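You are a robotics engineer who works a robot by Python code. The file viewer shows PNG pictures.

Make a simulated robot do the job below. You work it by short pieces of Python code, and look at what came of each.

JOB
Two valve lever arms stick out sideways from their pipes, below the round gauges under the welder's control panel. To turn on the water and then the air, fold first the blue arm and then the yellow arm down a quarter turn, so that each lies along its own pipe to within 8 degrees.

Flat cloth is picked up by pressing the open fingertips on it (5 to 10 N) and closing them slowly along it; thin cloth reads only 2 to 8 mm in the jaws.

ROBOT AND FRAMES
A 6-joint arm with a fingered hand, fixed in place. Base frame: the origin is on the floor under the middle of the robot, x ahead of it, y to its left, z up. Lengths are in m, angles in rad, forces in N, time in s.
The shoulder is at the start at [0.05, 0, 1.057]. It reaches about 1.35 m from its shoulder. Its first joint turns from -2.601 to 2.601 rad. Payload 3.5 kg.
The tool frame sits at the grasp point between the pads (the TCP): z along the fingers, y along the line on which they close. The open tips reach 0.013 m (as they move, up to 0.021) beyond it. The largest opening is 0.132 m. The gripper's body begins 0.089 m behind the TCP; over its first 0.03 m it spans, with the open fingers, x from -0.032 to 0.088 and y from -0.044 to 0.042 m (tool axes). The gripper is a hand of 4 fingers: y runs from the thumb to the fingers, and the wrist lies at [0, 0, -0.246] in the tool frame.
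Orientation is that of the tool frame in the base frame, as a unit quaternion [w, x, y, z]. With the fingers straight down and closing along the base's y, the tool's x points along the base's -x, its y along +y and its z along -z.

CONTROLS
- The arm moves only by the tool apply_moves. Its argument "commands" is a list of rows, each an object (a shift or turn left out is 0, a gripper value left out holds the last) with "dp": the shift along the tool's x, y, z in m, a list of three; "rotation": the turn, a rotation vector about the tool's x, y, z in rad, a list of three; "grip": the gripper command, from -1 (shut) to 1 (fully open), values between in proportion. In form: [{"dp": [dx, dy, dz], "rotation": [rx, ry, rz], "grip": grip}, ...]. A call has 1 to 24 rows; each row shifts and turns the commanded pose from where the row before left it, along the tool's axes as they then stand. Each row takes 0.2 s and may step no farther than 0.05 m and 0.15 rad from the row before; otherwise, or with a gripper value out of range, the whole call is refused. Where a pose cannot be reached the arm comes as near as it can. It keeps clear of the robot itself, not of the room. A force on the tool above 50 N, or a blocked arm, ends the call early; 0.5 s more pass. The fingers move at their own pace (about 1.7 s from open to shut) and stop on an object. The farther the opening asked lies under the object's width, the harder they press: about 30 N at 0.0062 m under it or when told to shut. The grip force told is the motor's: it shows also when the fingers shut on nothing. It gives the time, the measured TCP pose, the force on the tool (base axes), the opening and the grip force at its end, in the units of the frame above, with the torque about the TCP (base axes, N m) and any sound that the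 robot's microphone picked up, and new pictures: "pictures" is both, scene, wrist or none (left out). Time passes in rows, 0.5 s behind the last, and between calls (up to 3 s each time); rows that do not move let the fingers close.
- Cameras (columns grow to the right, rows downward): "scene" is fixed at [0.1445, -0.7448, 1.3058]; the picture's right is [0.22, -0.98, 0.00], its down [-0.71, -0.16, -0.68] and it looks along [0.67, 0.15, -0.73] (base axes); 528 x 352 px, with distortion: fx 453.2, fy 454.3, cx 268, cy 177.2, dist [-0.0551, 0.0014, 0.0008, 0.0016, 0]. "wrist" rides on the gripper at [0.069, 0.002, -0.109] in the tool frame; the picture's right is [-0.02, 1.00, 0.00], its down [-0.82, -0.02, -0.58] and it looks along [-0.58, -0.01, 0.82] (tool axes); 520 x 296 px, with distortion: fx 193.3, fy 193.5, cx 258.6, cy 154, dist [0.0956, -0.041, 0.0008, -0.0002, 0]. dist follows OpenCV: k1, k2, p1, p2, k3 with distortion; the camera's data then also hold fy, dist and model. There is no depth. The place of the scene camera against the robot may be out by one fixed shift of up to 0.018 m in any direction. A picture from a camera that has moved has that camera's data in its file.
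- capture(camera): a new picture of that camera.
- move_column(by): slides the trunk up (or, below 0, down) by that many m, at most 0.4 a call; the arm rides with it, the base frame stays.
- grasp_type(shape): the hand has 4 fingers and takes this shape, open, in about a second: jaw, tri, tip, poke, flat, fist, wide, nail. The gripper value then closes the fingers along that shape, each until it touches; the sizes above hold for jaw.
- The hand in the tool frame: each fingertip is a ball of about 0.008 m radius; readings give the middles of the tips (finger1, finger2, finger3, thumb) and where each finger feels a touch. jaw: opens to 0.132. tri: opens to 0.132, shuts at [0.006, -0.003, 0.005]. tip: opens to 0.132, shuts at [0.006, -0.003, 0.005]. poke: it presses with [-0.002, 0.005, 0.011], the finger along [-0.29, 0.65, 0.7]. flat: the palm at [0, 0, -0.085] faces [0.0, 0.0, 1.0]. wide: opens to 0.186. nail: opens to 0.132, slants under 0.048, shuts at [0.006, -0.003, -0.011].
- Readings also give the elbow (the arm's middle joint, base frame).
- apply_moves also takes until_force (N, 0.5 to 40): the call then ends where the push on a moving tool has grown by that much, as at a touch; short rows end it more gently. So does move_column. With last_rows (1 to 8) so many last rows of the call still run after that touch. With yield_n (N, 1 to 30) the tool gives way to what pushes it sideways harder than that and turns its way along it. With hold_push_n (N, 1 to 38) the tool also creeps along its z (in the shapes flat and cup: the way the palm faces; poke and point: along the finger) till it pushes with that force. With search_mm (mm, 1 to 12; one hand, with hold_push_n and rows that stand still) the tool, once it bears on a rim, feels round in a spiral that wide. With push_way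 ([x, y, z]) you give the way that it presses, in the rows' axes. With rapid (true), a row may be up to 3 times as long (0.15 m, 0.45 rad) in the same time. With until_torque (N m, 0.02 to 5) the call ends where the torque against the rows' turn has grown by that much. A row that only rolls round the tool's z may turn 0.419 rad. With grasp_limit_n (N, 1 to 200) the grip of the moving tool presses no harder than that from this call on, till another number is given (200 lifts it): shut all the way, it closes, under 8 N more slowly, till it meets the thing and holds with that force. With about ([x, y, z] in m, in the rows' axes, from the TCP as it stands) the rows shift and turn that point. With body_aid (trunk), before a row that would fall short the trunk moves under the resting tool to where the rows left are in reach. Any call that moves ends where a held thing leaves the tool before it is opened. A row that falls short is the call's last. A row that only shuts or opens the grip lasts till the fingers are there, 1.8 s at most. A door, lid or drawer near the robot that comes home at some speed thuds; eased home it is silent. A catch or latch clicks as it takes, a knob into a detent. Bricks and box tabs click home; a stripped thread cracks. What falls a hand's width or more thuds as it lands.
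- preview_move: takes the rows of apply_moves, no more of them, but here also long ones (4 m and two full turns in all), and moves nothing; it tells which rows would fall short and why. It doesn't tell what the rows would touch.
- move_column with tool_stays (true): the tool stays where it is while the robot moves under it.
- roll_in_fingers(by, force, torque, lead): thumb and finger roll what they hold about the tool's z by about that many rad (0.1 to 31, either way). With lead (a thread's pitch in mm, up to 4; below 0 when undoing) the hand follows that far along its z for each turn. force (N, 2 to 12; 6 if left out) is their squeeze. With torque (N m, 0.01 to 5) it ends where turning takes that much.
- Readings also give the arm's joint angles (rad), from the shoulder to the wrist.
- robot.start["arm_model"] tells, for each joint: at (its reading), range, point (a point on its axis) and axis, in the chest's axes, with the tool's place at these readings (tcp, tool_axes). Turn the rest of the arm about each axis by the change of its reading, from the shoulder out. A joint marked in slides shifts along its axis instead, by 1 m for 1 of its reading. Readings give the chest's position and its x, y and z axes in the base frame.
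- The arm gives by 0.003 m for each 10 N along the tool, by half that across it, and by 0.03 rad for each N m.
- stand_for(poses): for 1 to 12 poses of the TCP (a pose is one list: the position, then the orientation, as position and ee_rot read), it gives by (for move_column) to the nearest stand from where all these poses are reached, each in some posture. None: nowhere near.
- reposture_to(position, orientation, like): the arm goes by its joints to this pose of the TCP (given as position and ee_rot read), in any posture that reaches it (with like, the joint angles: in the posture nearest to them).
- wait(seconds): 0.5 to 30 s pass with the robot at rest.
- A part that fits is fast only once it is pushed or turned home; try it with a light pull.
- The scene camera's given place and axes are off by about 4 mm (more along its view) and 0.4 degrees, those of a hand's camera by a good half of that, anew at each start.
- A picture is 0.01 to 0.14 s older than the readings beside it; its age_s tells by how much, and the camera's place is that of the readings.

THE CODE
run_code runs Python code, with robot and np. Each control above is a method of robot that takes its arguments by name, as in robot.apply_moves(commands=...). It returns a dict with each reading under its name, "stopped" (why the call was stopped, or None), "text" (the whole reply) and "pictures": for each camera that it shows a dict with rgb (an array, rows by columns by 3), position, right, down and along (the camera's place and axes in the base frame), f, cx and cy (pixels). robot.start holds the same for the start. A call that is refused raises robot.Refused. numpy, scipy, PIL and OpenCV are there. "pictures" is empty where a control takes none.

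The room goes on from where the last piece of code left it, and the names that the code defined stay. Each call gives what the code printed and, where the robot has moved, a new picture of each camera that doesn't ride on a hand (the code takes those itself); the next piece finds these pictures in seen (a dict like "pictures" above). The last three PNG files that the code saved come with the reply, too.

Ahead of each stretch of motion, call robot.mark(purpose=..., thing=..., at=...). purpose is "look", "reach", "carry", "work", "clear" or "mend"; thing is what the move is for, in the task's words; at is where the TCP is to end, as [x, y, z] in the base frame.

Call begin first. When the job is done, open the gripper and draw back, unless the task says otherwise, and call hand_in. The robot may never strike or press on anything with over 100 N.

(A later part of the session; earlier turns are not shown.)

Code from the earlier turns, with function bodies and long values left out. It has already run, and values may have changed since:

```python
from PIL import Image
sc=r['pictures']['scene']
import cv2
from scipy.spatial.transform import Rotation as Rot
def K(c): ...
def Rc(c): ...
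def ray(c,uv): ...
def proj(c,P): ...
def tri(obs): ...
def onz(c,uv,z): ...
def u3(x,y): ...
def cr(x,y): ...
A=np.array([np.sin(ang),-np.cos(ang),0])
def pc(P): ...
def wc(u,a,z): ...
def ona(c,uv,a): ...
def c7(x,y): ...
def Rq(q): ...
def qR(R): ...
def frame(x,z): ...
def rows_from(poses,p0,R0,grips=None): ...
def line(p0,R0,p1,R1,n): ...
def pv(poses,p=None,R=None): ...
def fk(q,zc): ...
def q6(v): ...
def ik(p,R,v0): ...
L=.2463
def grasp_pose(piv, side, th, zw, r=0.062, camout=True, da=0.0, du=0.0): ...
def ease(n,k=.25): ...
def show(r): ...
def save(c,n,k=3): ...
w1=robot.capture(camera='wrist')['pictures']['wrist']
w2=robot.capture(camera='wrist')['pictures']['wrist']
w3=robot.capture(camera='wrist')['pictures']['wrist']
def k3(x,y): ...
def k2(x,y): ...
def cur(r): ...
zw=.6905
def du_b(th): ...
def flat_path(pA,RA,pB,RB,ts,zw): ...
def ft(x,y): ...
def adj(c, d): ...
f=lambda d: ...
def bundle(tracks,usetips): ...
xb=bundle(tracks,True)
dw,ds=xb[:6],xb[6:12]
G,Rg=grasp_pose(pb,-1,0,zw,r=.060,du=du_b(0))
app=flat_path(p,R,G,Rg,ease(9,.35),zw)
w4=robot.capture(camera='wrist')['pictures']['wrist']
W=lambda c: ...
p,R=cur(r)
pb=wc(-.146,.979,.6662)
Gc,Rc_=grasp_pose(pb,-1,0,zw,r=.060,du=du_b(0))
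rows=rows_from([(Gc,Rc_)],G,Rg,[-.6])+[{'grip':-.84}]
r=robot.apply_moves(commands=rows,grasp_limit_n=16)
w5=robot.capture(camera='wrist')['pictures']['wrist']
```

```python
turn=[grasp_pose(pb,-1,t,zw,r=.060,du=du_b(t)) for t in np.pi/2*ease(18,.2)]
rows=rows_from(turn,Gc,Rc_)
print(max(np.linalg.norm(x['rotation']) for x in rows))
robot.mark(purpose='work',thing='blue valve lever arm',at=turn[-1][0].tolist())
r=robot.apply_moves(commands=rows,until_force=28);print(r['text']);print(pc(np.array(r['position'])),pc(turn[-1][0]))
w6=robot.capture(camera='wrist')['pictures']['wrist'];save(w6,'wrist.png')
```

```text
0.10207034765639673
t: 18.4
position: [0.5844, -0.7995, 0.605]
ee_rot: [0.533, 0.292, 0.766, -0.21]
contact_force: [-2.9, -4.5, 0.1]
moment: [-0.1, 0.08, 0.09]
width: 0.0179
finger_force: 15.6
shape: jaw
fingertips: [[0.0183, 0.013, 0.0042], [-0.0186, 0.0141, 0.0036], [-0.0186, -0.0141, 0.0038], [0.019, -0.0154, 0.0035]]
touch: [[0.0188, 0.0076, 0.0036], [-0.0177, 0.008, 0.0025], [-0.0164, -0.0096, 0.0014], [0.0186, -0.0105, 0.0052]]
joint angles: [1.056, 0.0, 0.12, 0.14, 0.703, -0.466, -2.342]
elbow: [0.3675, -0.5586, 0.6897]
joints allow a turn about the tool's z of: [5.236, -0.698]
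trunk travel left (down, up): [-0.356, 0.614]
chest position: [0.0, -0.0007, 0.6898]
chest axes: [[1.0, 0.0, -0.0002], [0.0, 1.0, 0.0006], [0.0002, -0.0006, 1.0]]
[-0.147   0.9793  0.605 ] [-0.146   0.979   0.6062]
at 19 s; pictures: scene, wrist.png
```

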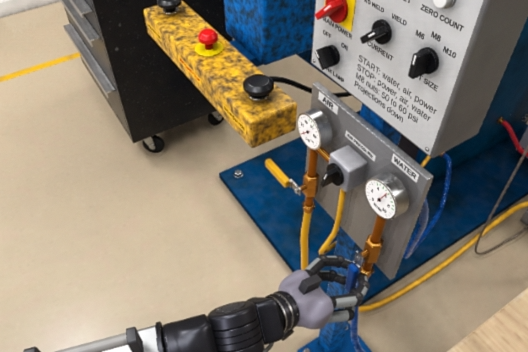

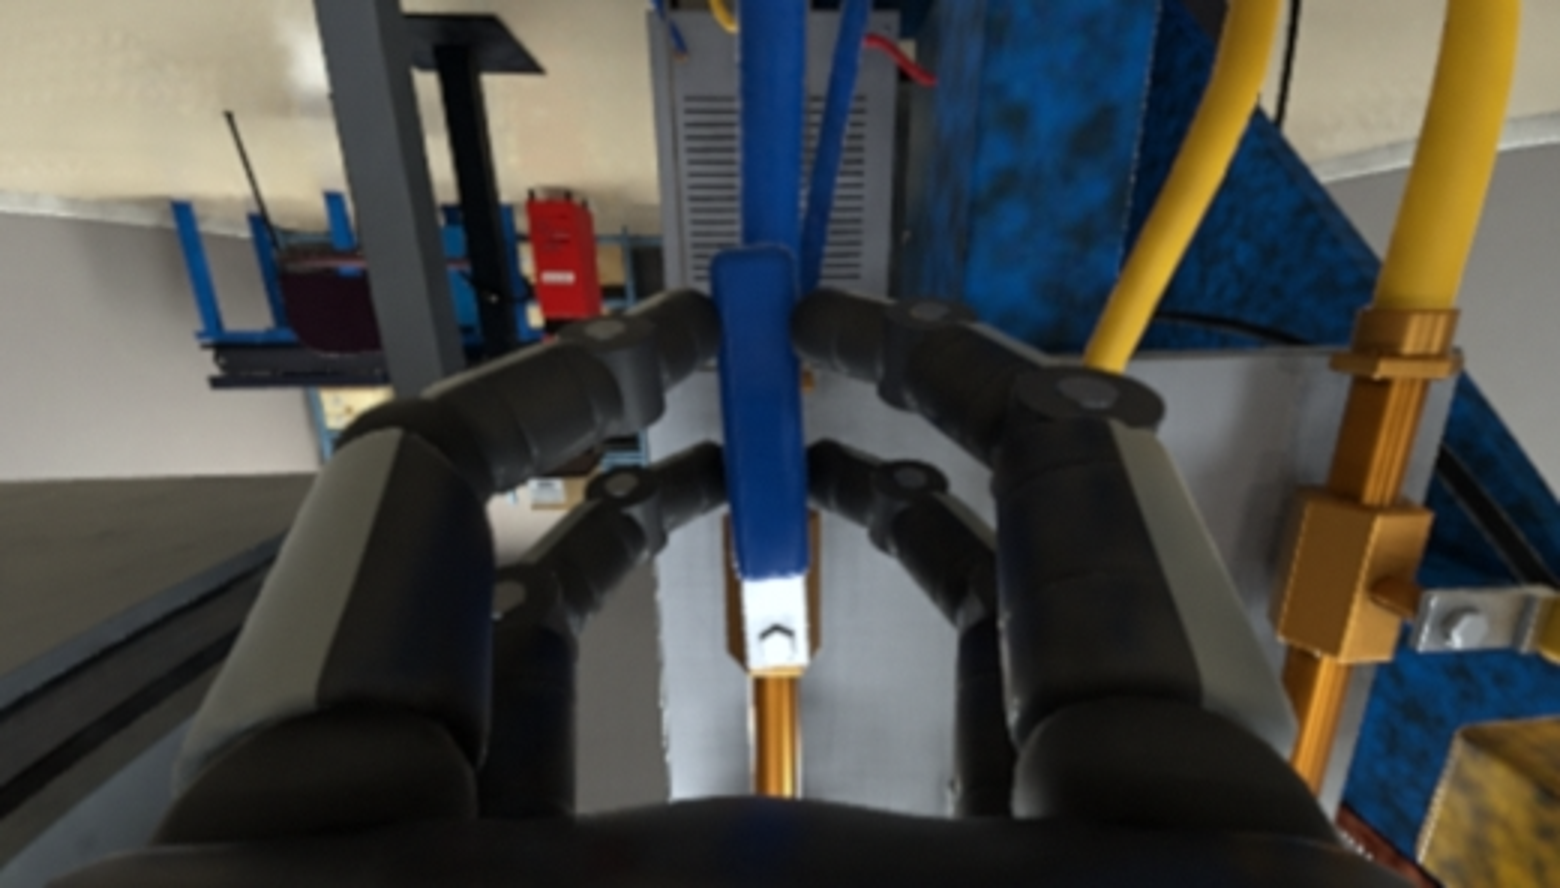

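```python
n_=pc(ona(W(w6),u3(777,645),.9796));t_=pc(ona(W(w6),u3(752,248),.977));s_=pc(ona(W(w6),u3(773,578),.973))
print(n_,s_,t_,'deg from down',np.degrees(np.arctan2(t_[0]-n_[0],n_[2]-t_[2])))
print('pipe',pc(ona(W(w6),u3(777,780),1.013)),pc(ona(W(w6),u3(773,200),1.013)))
for o in ([(W(w6),u3(1467,627)),(W(w3),u3(783,748))],[(W(w6),u3(1467,627)),(W(w1),u3(1458,707))],[(W(w6),u3(1467,627)),(W(w1),u3(1458,707)),(W(w3),u3(783,748)),(adj(sc,ds),cr(343,603))]):
    P,e=tri(o);print('ynut',pc(P),e)
P,e=tri([(W(w6),u3(1403,343)),(W(w3),u3(905,696))]);print('yclamp',pc(P),e)
print('bar',pc(ona(adj(sc,ds),c7(860,1030),.925)),pc(ona(adj(sc,ds),c7(845,860),.925)))
Image.fromarray(np.hstack([cv2.resize(c['rgb'][170:230,355:415],None,fx=10,fy=10,interpolation=cv2.INTER_CUBIC) for c in (sc,robot.capture(camera='scene')['pictures']['scene'])])).save('crop.png')
```

```text
[-0.1472  0.9796  0.6632] [-0.1481  0.973   0.642 ] [-0.1508  0.977   0.5715] deg from down -2.235745034179307
pipe [-0.1467  1.013   0.7336] [-0.1447  1.013   0.5575]
ynut [0.0295 0.9832 0.6664] [0.0002, 0.0002]
ynut [0.0311 0.9846 0.6673] [0.0, 0.0]
ynut [0.0306 0.9844 0.6667] [0.0004, 0.0008, 0.0005, 0.0008]
yclamp [0.0199 1.0058 0.5961] [0.0014, 0.0014]
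bar [0.0881 0.925  0.7614] [0.0923 0.925  0.8137]
at 20 s; pictures: crop.png
```

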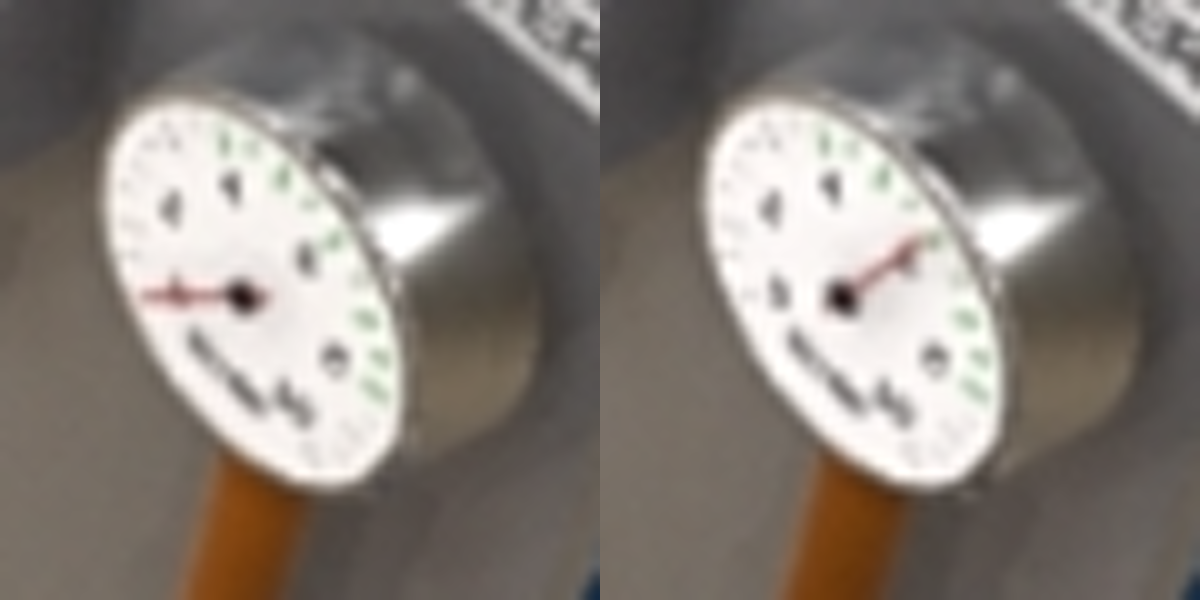

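```python
# knuckle position in the tool frame, from the wrist picture at the 0.04 opening
c=W(w4);pG,RG=G,Rg
for uv in ((1165,400),(1245,420),(270,445),(1320,750)):
    o_,d_=ray(c,u3(*uv));o_=RG.T@(o_-pG);d_=RG.T@d_;print(uv,o_+d_*(.026-o_[0])/d_[0])
py=wc(.0303,.981,.6666)
def du_y(th): return -du_b(th)
Gy,Ry=grasp_pose(py,1,0,zw,r=.060,du=du_y(0))
pA,RA=turn[-1]
def ss(x): x=np.clip(x,0,1);return x*x*(3-2*x)
def cross_pose(t):
    back=.062*(np.sin(np.clip(t/.30,0,1)*np.pi/2)*np.sin(np.clip((1-t)/.30,0,1)*np.pi/2))
    k=ss((t-.10)/.78)
    rv=Rot.from_matrix(RA.T@Ry).as_rotvec();Rt=RA@Rot.from_rotvec(rv*k).as_matrix()
    pt=pA+(Gy-pA)*k-back*A;pt[2]=zw+L*Rt[2,2];return pt,Rt
cross=[cross_pose(t) for t in ease(23,.12)]
rows=[{'grip':-.36}]+rows_from(cross,pA,RA)
v=np.array([1.056,.26,.7,-.466,-2.34,zw])
for (P_,R_),rw in zip(cross,rows[1:]):
    v,e=ik(P_,R_,v);print(pc(P_),'tipmax a',round(max((P_+R_@np.array([x,y,.005]))@A for x in(-.018,.018) for y in(-.029,.029))+.008,3),v[:5],round(np.linalg.norm(rw['dp']),3),round(np.linalg.norm(rw['rotation']),3))
print(robot.preview_move(commands=rows)['text'])
```

```text
(1165, 400) [ 0.026   0.0511 -0.0461]
(1245, 420) [ 0.026   0.0573 -0.0512]
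(270, 445) [ 0.026  -0.0564 -0.052 ]
(1320, 750) [ 0.026   0.0371 -0.0903]
[-0.146   0.9747  0.6062] tipmax a 0.995 [ 1.0573  0.2543  0.7102 -0.4683 -2.3376] 0.004 0.0
[-0.146   0.9633  0.6062] tipmax a 0.984 [ 1.0615  0.2434  0.7164 -0.4711 -2.3446] 0.011 0.0
[-0.146   0.9493  0.6062] tipmax a 0.97 [ 1.0667  0.2299  0.7241 -0.4745 -2.3533] 0.014 0.0
[-0.1439  0.9368  0.6062] tipmax a 0.957 [ 1.0699  0.2176  0.734  -0.4791 -2.3496] 0.013 0.014
[-0.1372  0.927   0.6063] tipmax a 0.947 [ 1.0682  0.2071  0.7488 -0.4858 -2.3185] 0.012 0.045
[-0.1263  0.9204  0.6066] tipmax a 0.94 [ 1.0616  0.1993  0.7681 -0.4932 -2.2635] 0.013 0.072
[-0.1121  0.9175  0.6076] tipmax a 0.937 [ 1.0505  0.1944  0.7924 -0.5    -2.1891] 0.015 0.095
[-0.0951  0.9174  0.6094] tipmax a 0.937 [ 1.0356  0.192   0.8222 -0.5047 -2.1004] 0.017 0.113
[-0.076   0.9176  0.6124] tipmax a 0.937 [ 1.0183  0.1895  0.8587 -0.5068 -2.0033] 0.019 0.127
[-0.0554  0.9178  0.6166] tipmax a 0.937 [ 0.9988  0.1867  0.9011 -0.5048 -1.9013] 0.021 0.137
[-0.034   0.9179  0.6219] tipmax a 0.938 [ 0.9773  0.1839  0.9482 -0.4978 -1.7979] 0.022 0.143
[-0.0124  0.9181  0.6282] tipmax a 0.938 [ 0.9543  0.1811  0.9983 -0.4855 -1.6964] 0.023 0.144
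[0.0087 0.9183 0.6352] tipmax a 0.939 [ 0.9303  0.1785  1.0499 -0.468  -1.5999] 0.022 0.141
[0.0288 0.9185 0.6424] tipmax a 0.939 [ 0.9059  0.1761  1.1013 -0.4465 -1.5115] 0.021 0.134
[0.047  0.9186 0.6493] tipmax a 0.94 [ 0.8822  0.1741  1.1509 -0.4225 -1.434 ] 0.02 0.122
[0.0629 0.9189 0.6556] tipmax a 0.94 [ 0.8604  0.1727  1.1965 -0.3983 -1.3699] 0.017 0.106
[0.0758 0.9221 0.6607] tipmax a 0.943 [ 0.8418  0.1747  1.2355 -0.3763 -1.3207] 0.014 0.086
[0.0849 0.9289 0.6644] tipmax a 0.95 [ 0.8279  0.1807  1.2649 -0.3593 -1.2874] 0.012 0.061
[0.0897 0.9389 0.6664] tipmax a 0.96 [ 0.8203  0.1904  1.2809 -0.3498 -1.2705] 0.011 0.032
[0.0903 0.9514 0.6666] tipmax a 0.973 [ 0.8189  0.2029  1.2825 -0.3482 -1.2681] 0.013 0.004
[0.0903 0.9655 0.6666] tipmax a 0.987 [ 0.8183  0.2169  1.282  -0.3477 -1.2677] 0.014 0.0
[0.0903 0.9768 0.6666] tipmax a 0.998 [ 0.8179  0.2282  1.2817 -0.3473 -1.2673] 0.011 0.0
[0.0903 0.981  0.6666] tipmax a 1.002 [ 0.8177  0.2324  1.2815 -0.3471 -1.2672] 0.004 0.0
every row is in reach
fingertips at the last pose, as now bent (base frame): [[0.767, -0.62, 0.678], [0.75, -0.652, 0.678], [0.748, -0.65, 0.65], [0.766, -0.617, 0.651]]
at 20 s; pictures: scene
```

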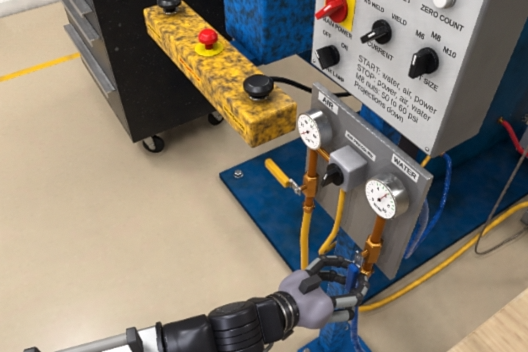

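```python
robot.mark(purpose='clear',thing='blue valve lever arm',at=pA.tolist())
r=robot.apply_moves(commands=rows[:1]);show(r)
assert r['stopped'] is None and r['width']>.035
robot.mark(purpose='reach',thing='yellow valve lever arm',at=Gy.tolist())
pm,Rm=cur(r);print('offset',pc(pm)-pc(pA),np.degrees(Rot.from_matrix(RA.T@Rm).as_rotvec()))
r=robot.apply_moves(commands=rows[1:]);show(r)
w7=robot.capture(camera='wrist')['pictures']['wrist'];save(w7,'wrist.png')
```

```text
stopped None
t 21.6
position [0.585, -0.7997, 0.6053]
contact_force [0.5, -0.7, 0.8]
moment [-0.02, -0.02, 0.01]
width 0.0415
finger_force 0.1
joint angles [1.056, 0.0, 0.12, 0.14, 0.707, -0.468, -2.344]
chest position [-0.0001, -0.0003, 0.6898]
panel coords [-0.1467  0.9799  0.6053]
offset [-0.0007  0.0009 -0.0009] [ 0.0914 -0.0338 -0.4773]
stopped None
t 26.6
position [0.7533, -0.6328, 0.6657]
contact_force [-0.2, 0.0, -0.3]
moment [0.0, 0.01, 0.0]
width 0.0417
finger_force 0.1
joint angles [0.817, 0.0, 0.106, 0.126, 1.278, -0.346, -1.267]
chest position [-0.0001, -0.0003, 0.6898]
panel coords [0.0903 0.9797 0.6657]
at 27 s; pictures: scene, wrist.png
```

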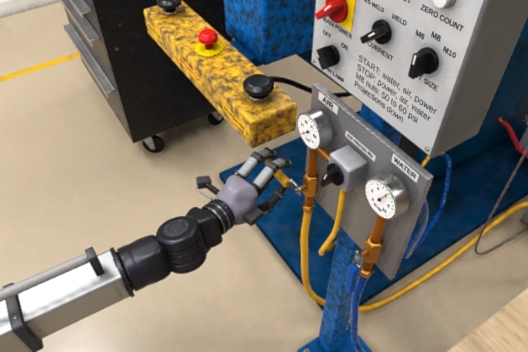

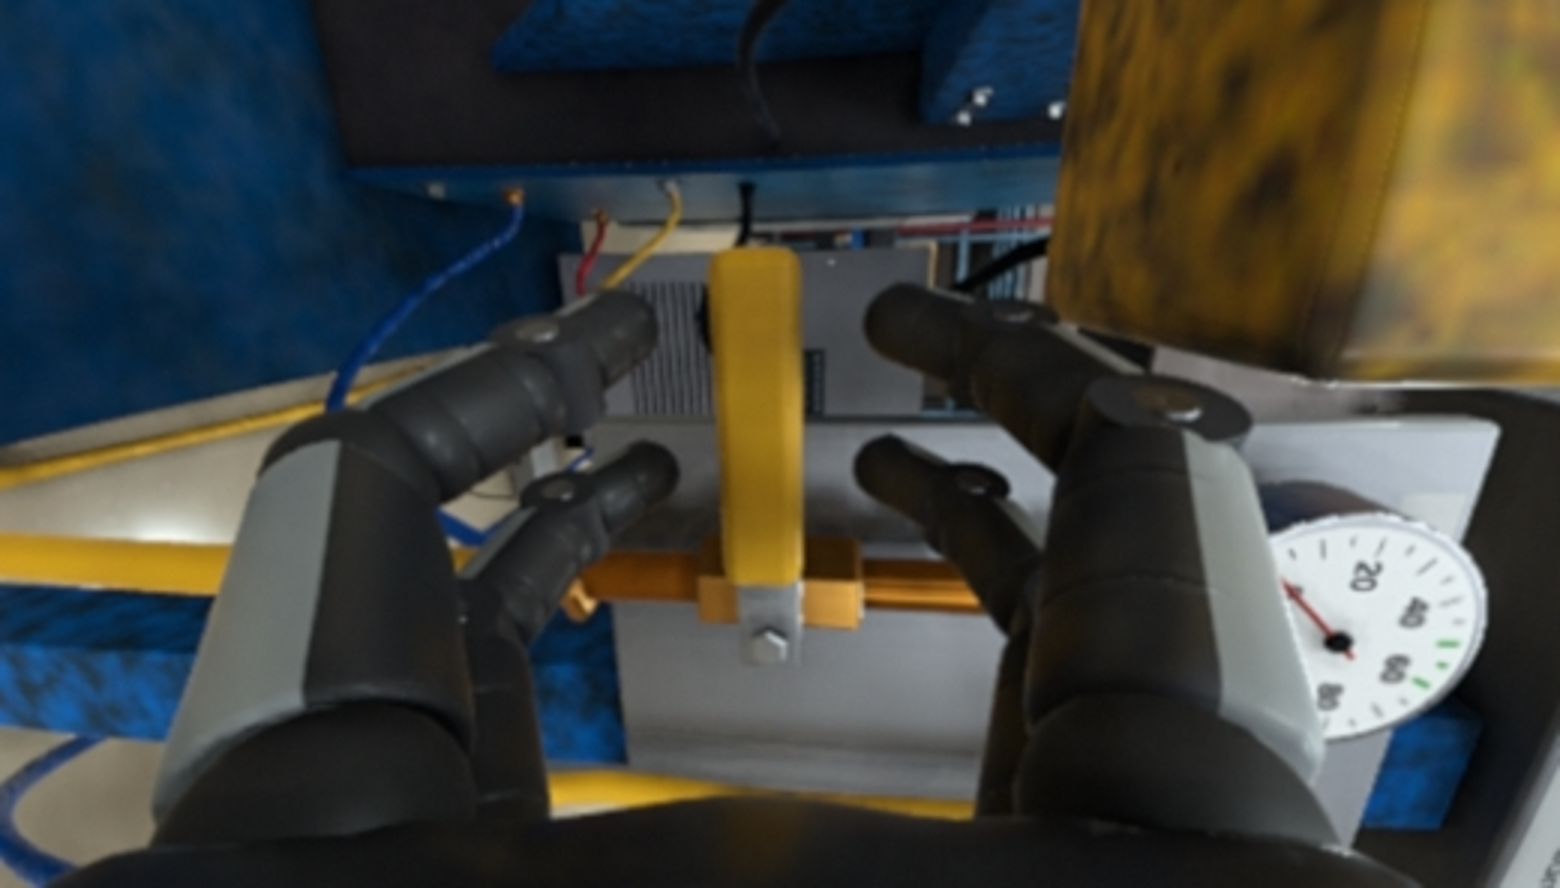

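```python
P,e=tri([(W(w6),u3(1467,627)),(W(w7),u3(769,646))]);print('ynut',pc(P),e)
robot.mark(purpose='reach',thing='yellow valve lever arm',at=Gy.tolist())
r=robot.apply_moves(commands=[{'grip':-.84}],grasp_limit_n=16);print(r['text'])
assert r['stopped'] is None and .014<r['width']<.022 and np.linalg.norm(r['contact_force'])<10
turny=[grasp_pose(py,1,t,zw,r=.060,du=du_y(t)) for t in np.radians(91)*ease(18,.2)]
rows=rows_from(turny,Gy,Ry)
pvw=robot.preview_move(commands=rows)['text'];print(pvw);assert pvw.startswith('every row')
robot.mark(purpose='work',thing='yellow valve lever arm',at=turny[-1][0].tolist())
r=robot.apply_moves(commands=rows,until_force=28);print(r['text']);print(pc(np.array(r['position'])),pc(turny[-1][0]))
w8=robot.capture(camera='wrist')['pictures']['wrist'];save(w8,'wrist.png')
```

```text
ynut [0.0272 0.9816 0.6643] [0.001, 0.001]
t: 28.1
position: [0.7569, -0.6342, 0.6653]
ee_rot: [0.569, 0.638, 0.378, 0.357]
contact_force: [3.8, -3.4, -0.3]
mean force: [1.29, -1.13, 0.01]
moment: [0.0, -0.01, 0.32]
width: 0.015
finger_force: 15.9
shape: jaw
fingertips: [[0.0181, 0.0138, 0.0041], [-0.018, 0.0087, 0.0036], [-0.0183, -0.0117, 0.0029], [0.019, -0.0138, 0.0051]]
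touch: [[0.0185, 0.0088, 0.0047], [-0.017, 0.009, -0.0033], [-0.0169, -0.0095, 0.0001], [0.019, -0.0095, 0.0031]]
joint angles: [0.819, 0.0, 0.108, 0.127, 1.285, -0.356, -1.276]
elbow: [0.4717, -0.4499, 0.6923]
joints allow a turn about the tool's z of: [4.189, -1.745]
trunk travel left (down, up): [-0.355, 0.615]
chest position: [0.0001, -0.0005, 0.6898]
chest axes: [[1.0, 0.0, -0.0004], [0.0, 1.0, 0.0003], [0.0004, -0.0003, 1.0]]
every row is in reach
fingertips at the last pose, as now bent (base frame): [[0.719, -0.666, 0.586], [0.724, -0.677, 0.621], [0.709, -0.69, 0.621], [0.699, -0.685, 0.586]]
t: 32.7
position: [0.7144, -0.6774, 0.6043]
ee_rot: [0.519, 0.332, 0.75, -0.239]
contact_force: [9.1, -2.3, 0.0]
moment: [0.28, 0.01, 0.01]
width: 0.0141
finger_force: 15.8
shape: jaw
fingertips: [[0.0177, 0.0165, 0.0041], [-0.0177, 0.0081, 0.0017], [-0.0181, -0.0086, 0.0028], [0.0193, -0.0129, 0.0038]]
touch: [[0.0188, 0.0111, 0.0055], [-0.017, 0.0083, -0.0043], [-0.0171, -0.0093, -0.0033], [0.0182, -0.0075, 0.0038]]
joint angles: [0.778, 0.0, 0.11, 0.127, -0.188, -0.36, -1.386]
elbow: [0.49, -0.4364, 0.691]
joints allow a turn about the tool's z of: [4.363, -1.571]
trunk travel left (down, up): [-0.355, 0.615]
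chest position: [0.0002, -0.0005, 0.6898]
chest axes: [[1.0, 0.0, -0.0006], [0.0, 1.0, 0.0003], [0.0006, -0.0003, 1.0]]
[0.0313 0.984  0.6043] [0.0293 0.981  0.6066]
at 34 s; pictures: scene, wrist.png
```

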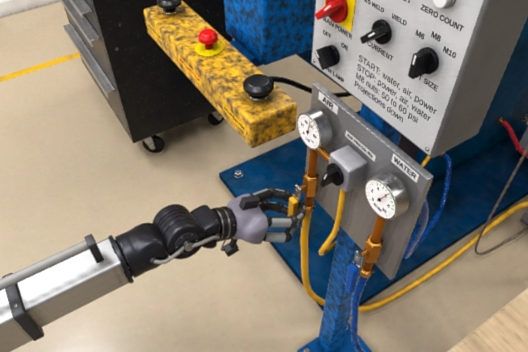

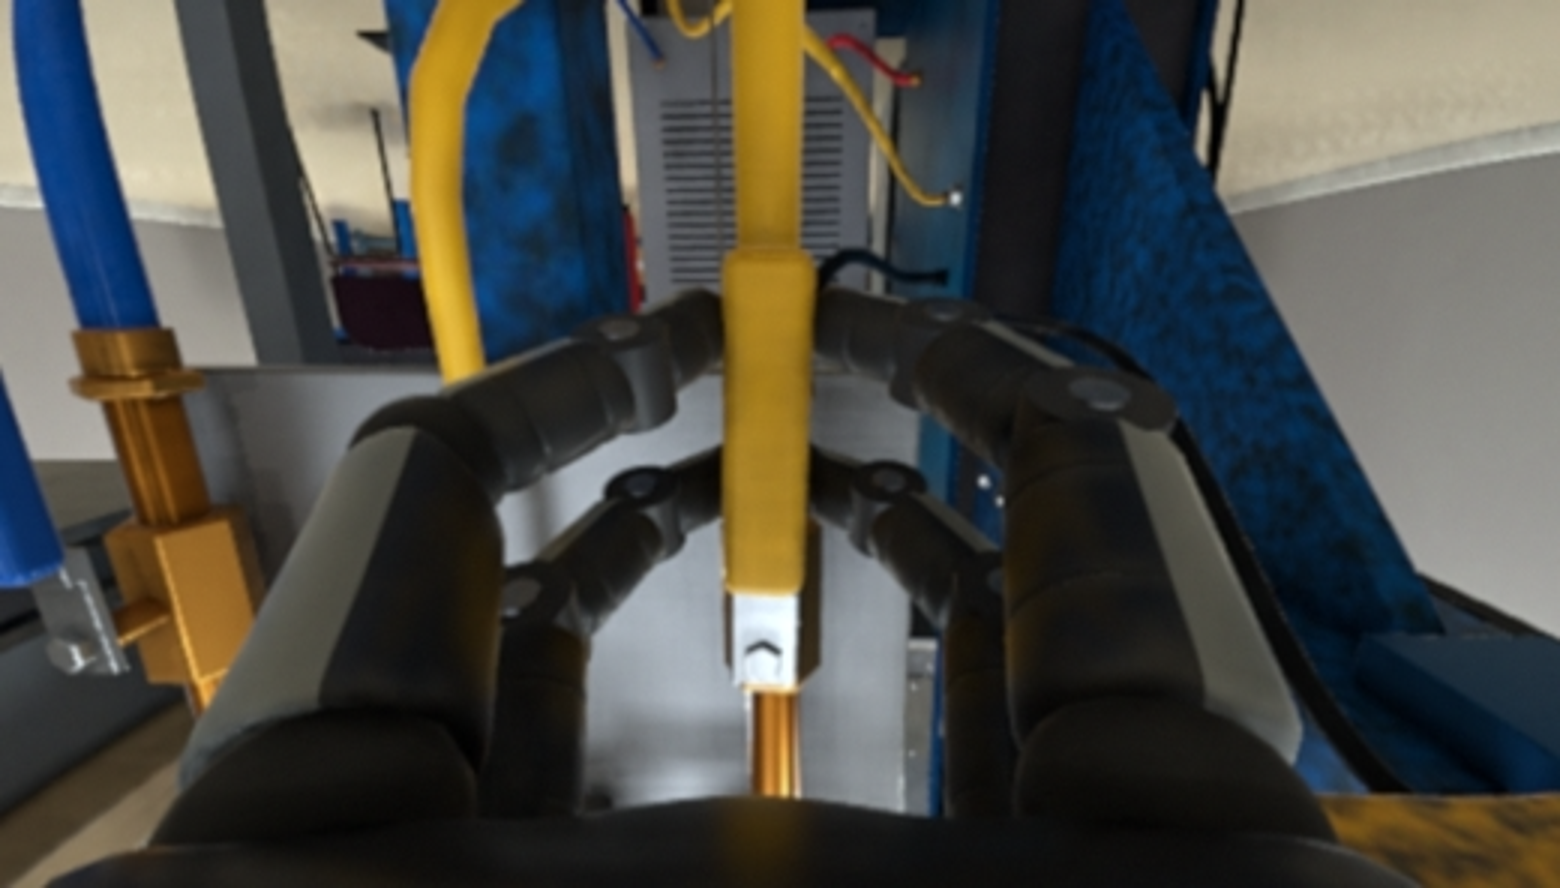

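```python
n_=pc(ona(W(w8),u3(762,663),.980));t_=pc(ona(W(w8),u3(770,250),.977));s_=pc(ona(W(w8),u3(764,592),.973))
print(n_,s_,t_,'deg from down',np.degrees(np.arctan2(t_[0]-n_[0],n_[2]-t_[2])))
pa_,pb_=pc(ona(W(w8),u3(775,780),1.013)),pc(ona(W(w8),u3(768,200),1.013));print('pipe',pa_,pb_,np.degrees(np.arctan2(pb_[0]-pa_[0],pa_[2]-pb_[2])))
pE,RE=turny[-1]
pF=pE-.13*A
out=[(pE+(pF-pE)*t,RE) for t in ease(9,.35)]
rows=rows_from(out,pE,RE,[-.36,-.36,-.36,-.2,.1,.4,.7,1,1])
print(robot.preview_move(commands=rows)['text'])
```

```text
[0.0286 0.98   0.6641] [0.03   0.973  0.6417] [0.0321 0.977  0.5704] deg from down 2.1417299763579085
pipe [0.029 1.013 0.728] [0.0294 1.013  0.5561] 0.12765613701310333
every row is in reach
fingertips at the last pose, as now bent (base frame): [[0.629, -0.572, 0.586], [0.631, -0.584, 0.621], [0.619, -0.596, 0.621], [0.608, -0.591, 0.586]]
at 34 s; pictures: scene
```

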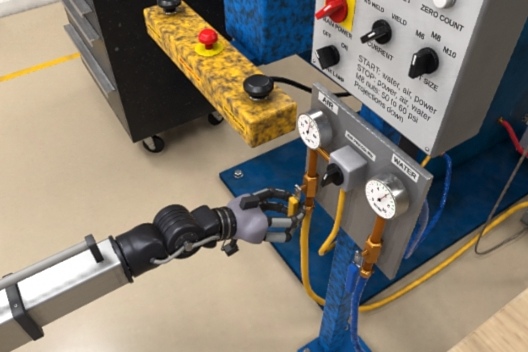

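```python
robot.mark(purpose='clear',thing='yellow valve lever arm',at=pF.tolist())
r=robot.apply_moves(commands=[{'grip':-.36}]);show(r)
assert r['width']>.035
r=robot.apply_moves(commands=rows);show(r)
w9=robot.capture(camera='wrist')['pictures']['wrist'];save(w9,'wrist.png')
sf=robot.capture(camera='scene')['pictures']['scene']
Image.fromarray(np.hstack([cv2.resize(c['rgb'][0:330,260:460],None,fx=4,fy=4,interpolation=cv2.INTER_CUBIC) for c in (sc,sf)])).save('crop.png')
```

```text
stopped None
t 36.5
position [0.7156, -0.6785, 0.6033]
contact_force [-0.4, -0.5, 0.1]
moment [0.0, 0.01, 0.02]
width 0.041
finger_force 0.0
joint angles [0.777, 0.0, 0.112, 0.129, -0.185, -0.365, -1.384]
chest position [-0.0001, -0.0003, 0.6898]
panel coords [0.0314 0.9856 0.6033]
stopped None
t 38.8
position [0.6197, -0.5831, 0.6062]
contact_force [0.8, 0.5, 0.0]
moment [0.01, 0.02, -0.03]
width 0.1206
finger_force 0.0
joint angles [0.777, 0.0, 0.044, 0.061, -0.195, -0.356, -1.379]
chest position [-0.0001, -0.0003, 0.6898]
panel coords [0.0303 0.8504 0.6062]
at 39 s; pictures: scene, wrist.png, crop.png
```

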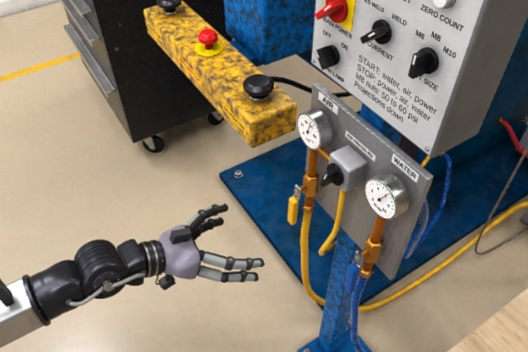

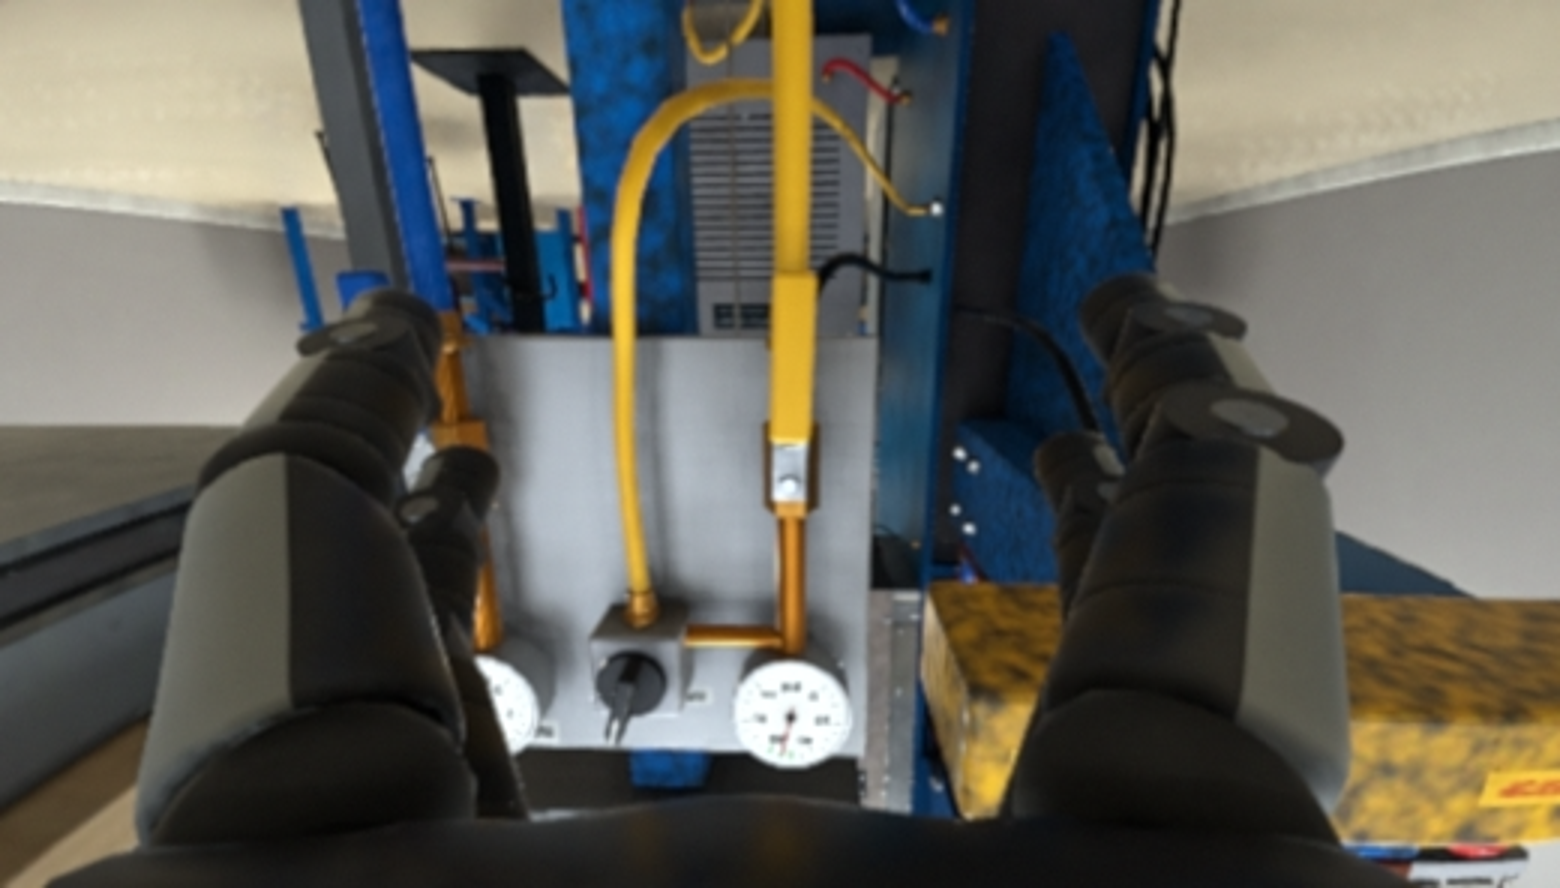

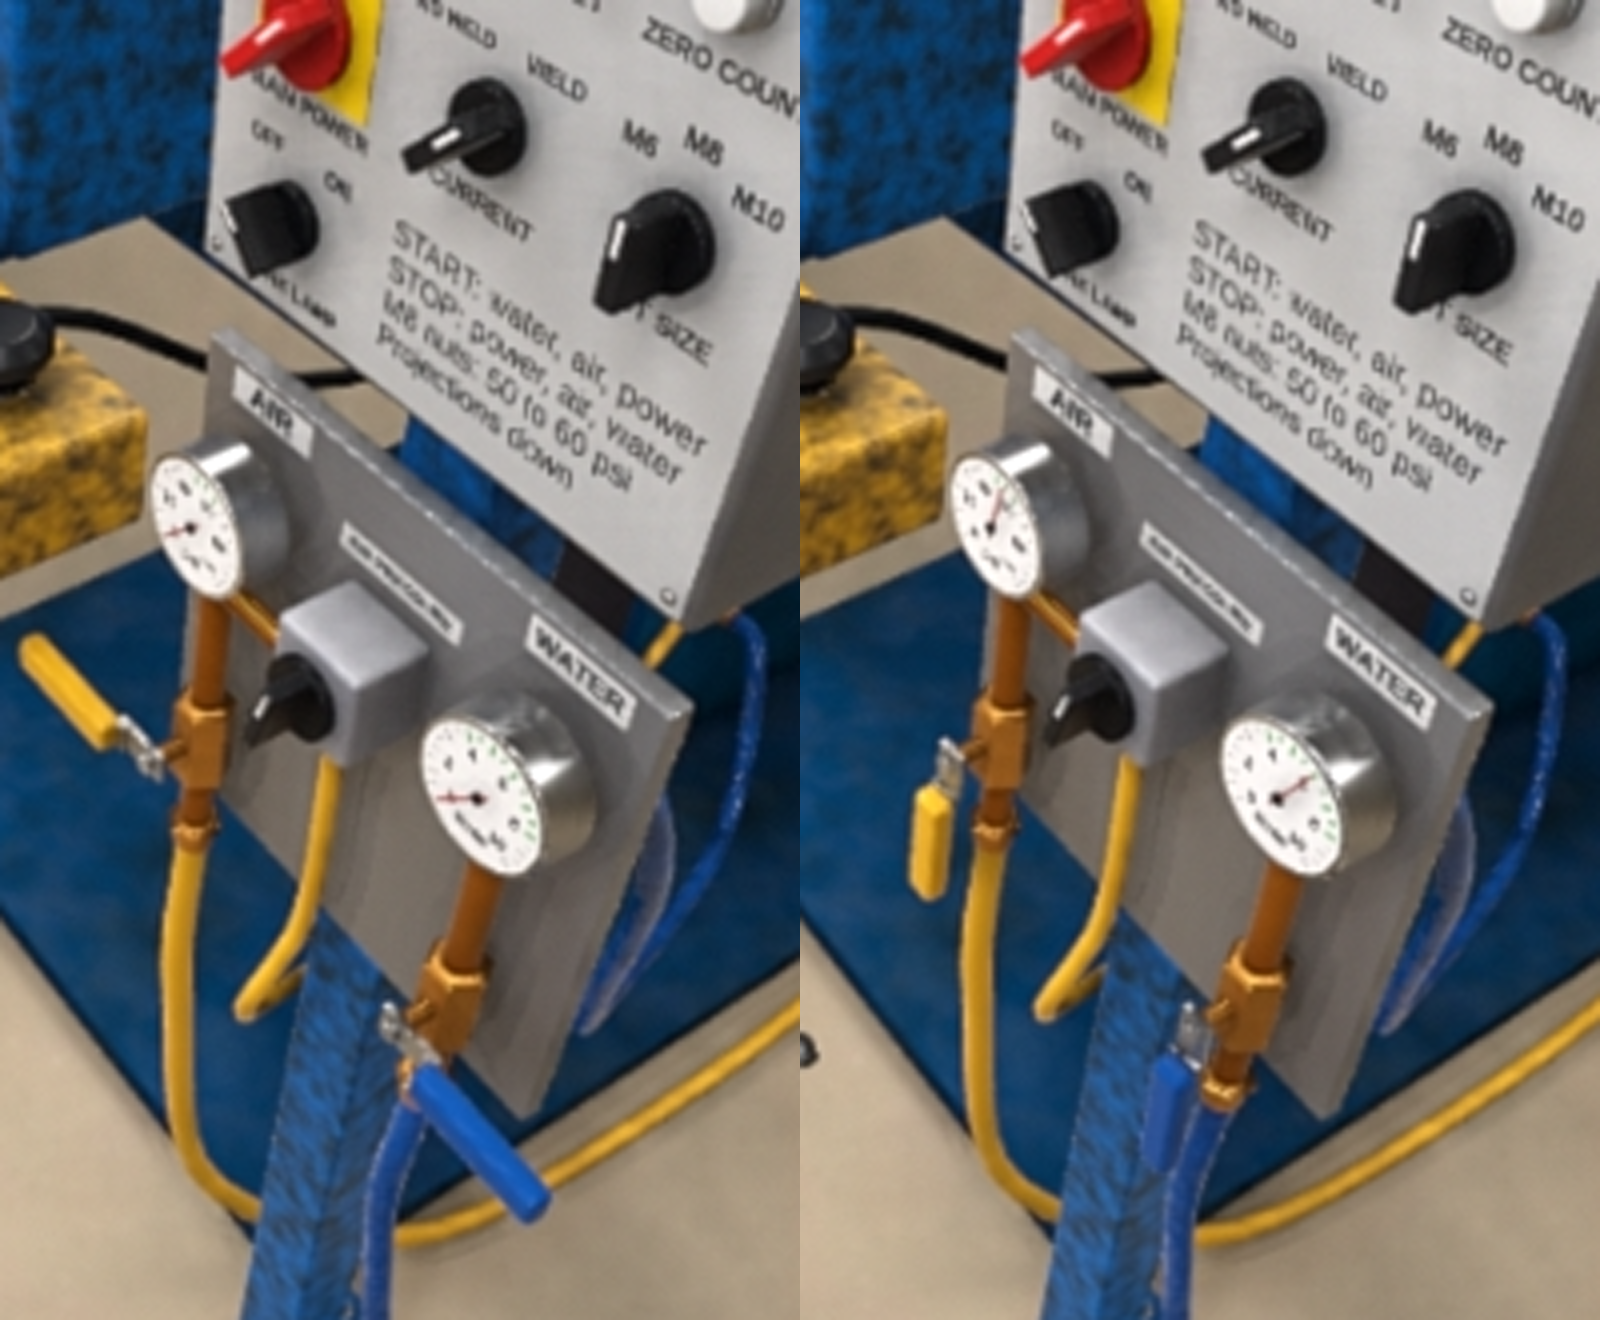

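```python
def f4(x,y): return (260+(x-800+.5)/4-.5,(y+.5)/4-.5)
for nm,piv,o in (('blue',pb,[(W(w9),u3(362,273)),(adj(sf,ds),f4(1160,1163))]),('yellow',py,[(W(w9),u3(794,273)),(adj(sf,ds),f4(929,890))])):
    P,e=tri(o);d=pc(P)-pc(piv);print(nm,pc(P),e,'deg off the pipe',round(np.degrees(np.arctan2(d[0],-d[2])),1))
```

```text
blue [-0.152   0.98    0.5712] [0.001, 0.001] deg off the pipe -3.6
yellow [0.0306 0.9778 0.5718] [0.0001, 0.0001] deg off the pipe 0.2
at 39 s; pictures: none, as the robot has not moved
```

Request:
hand_in()

```text
Handed in.
```

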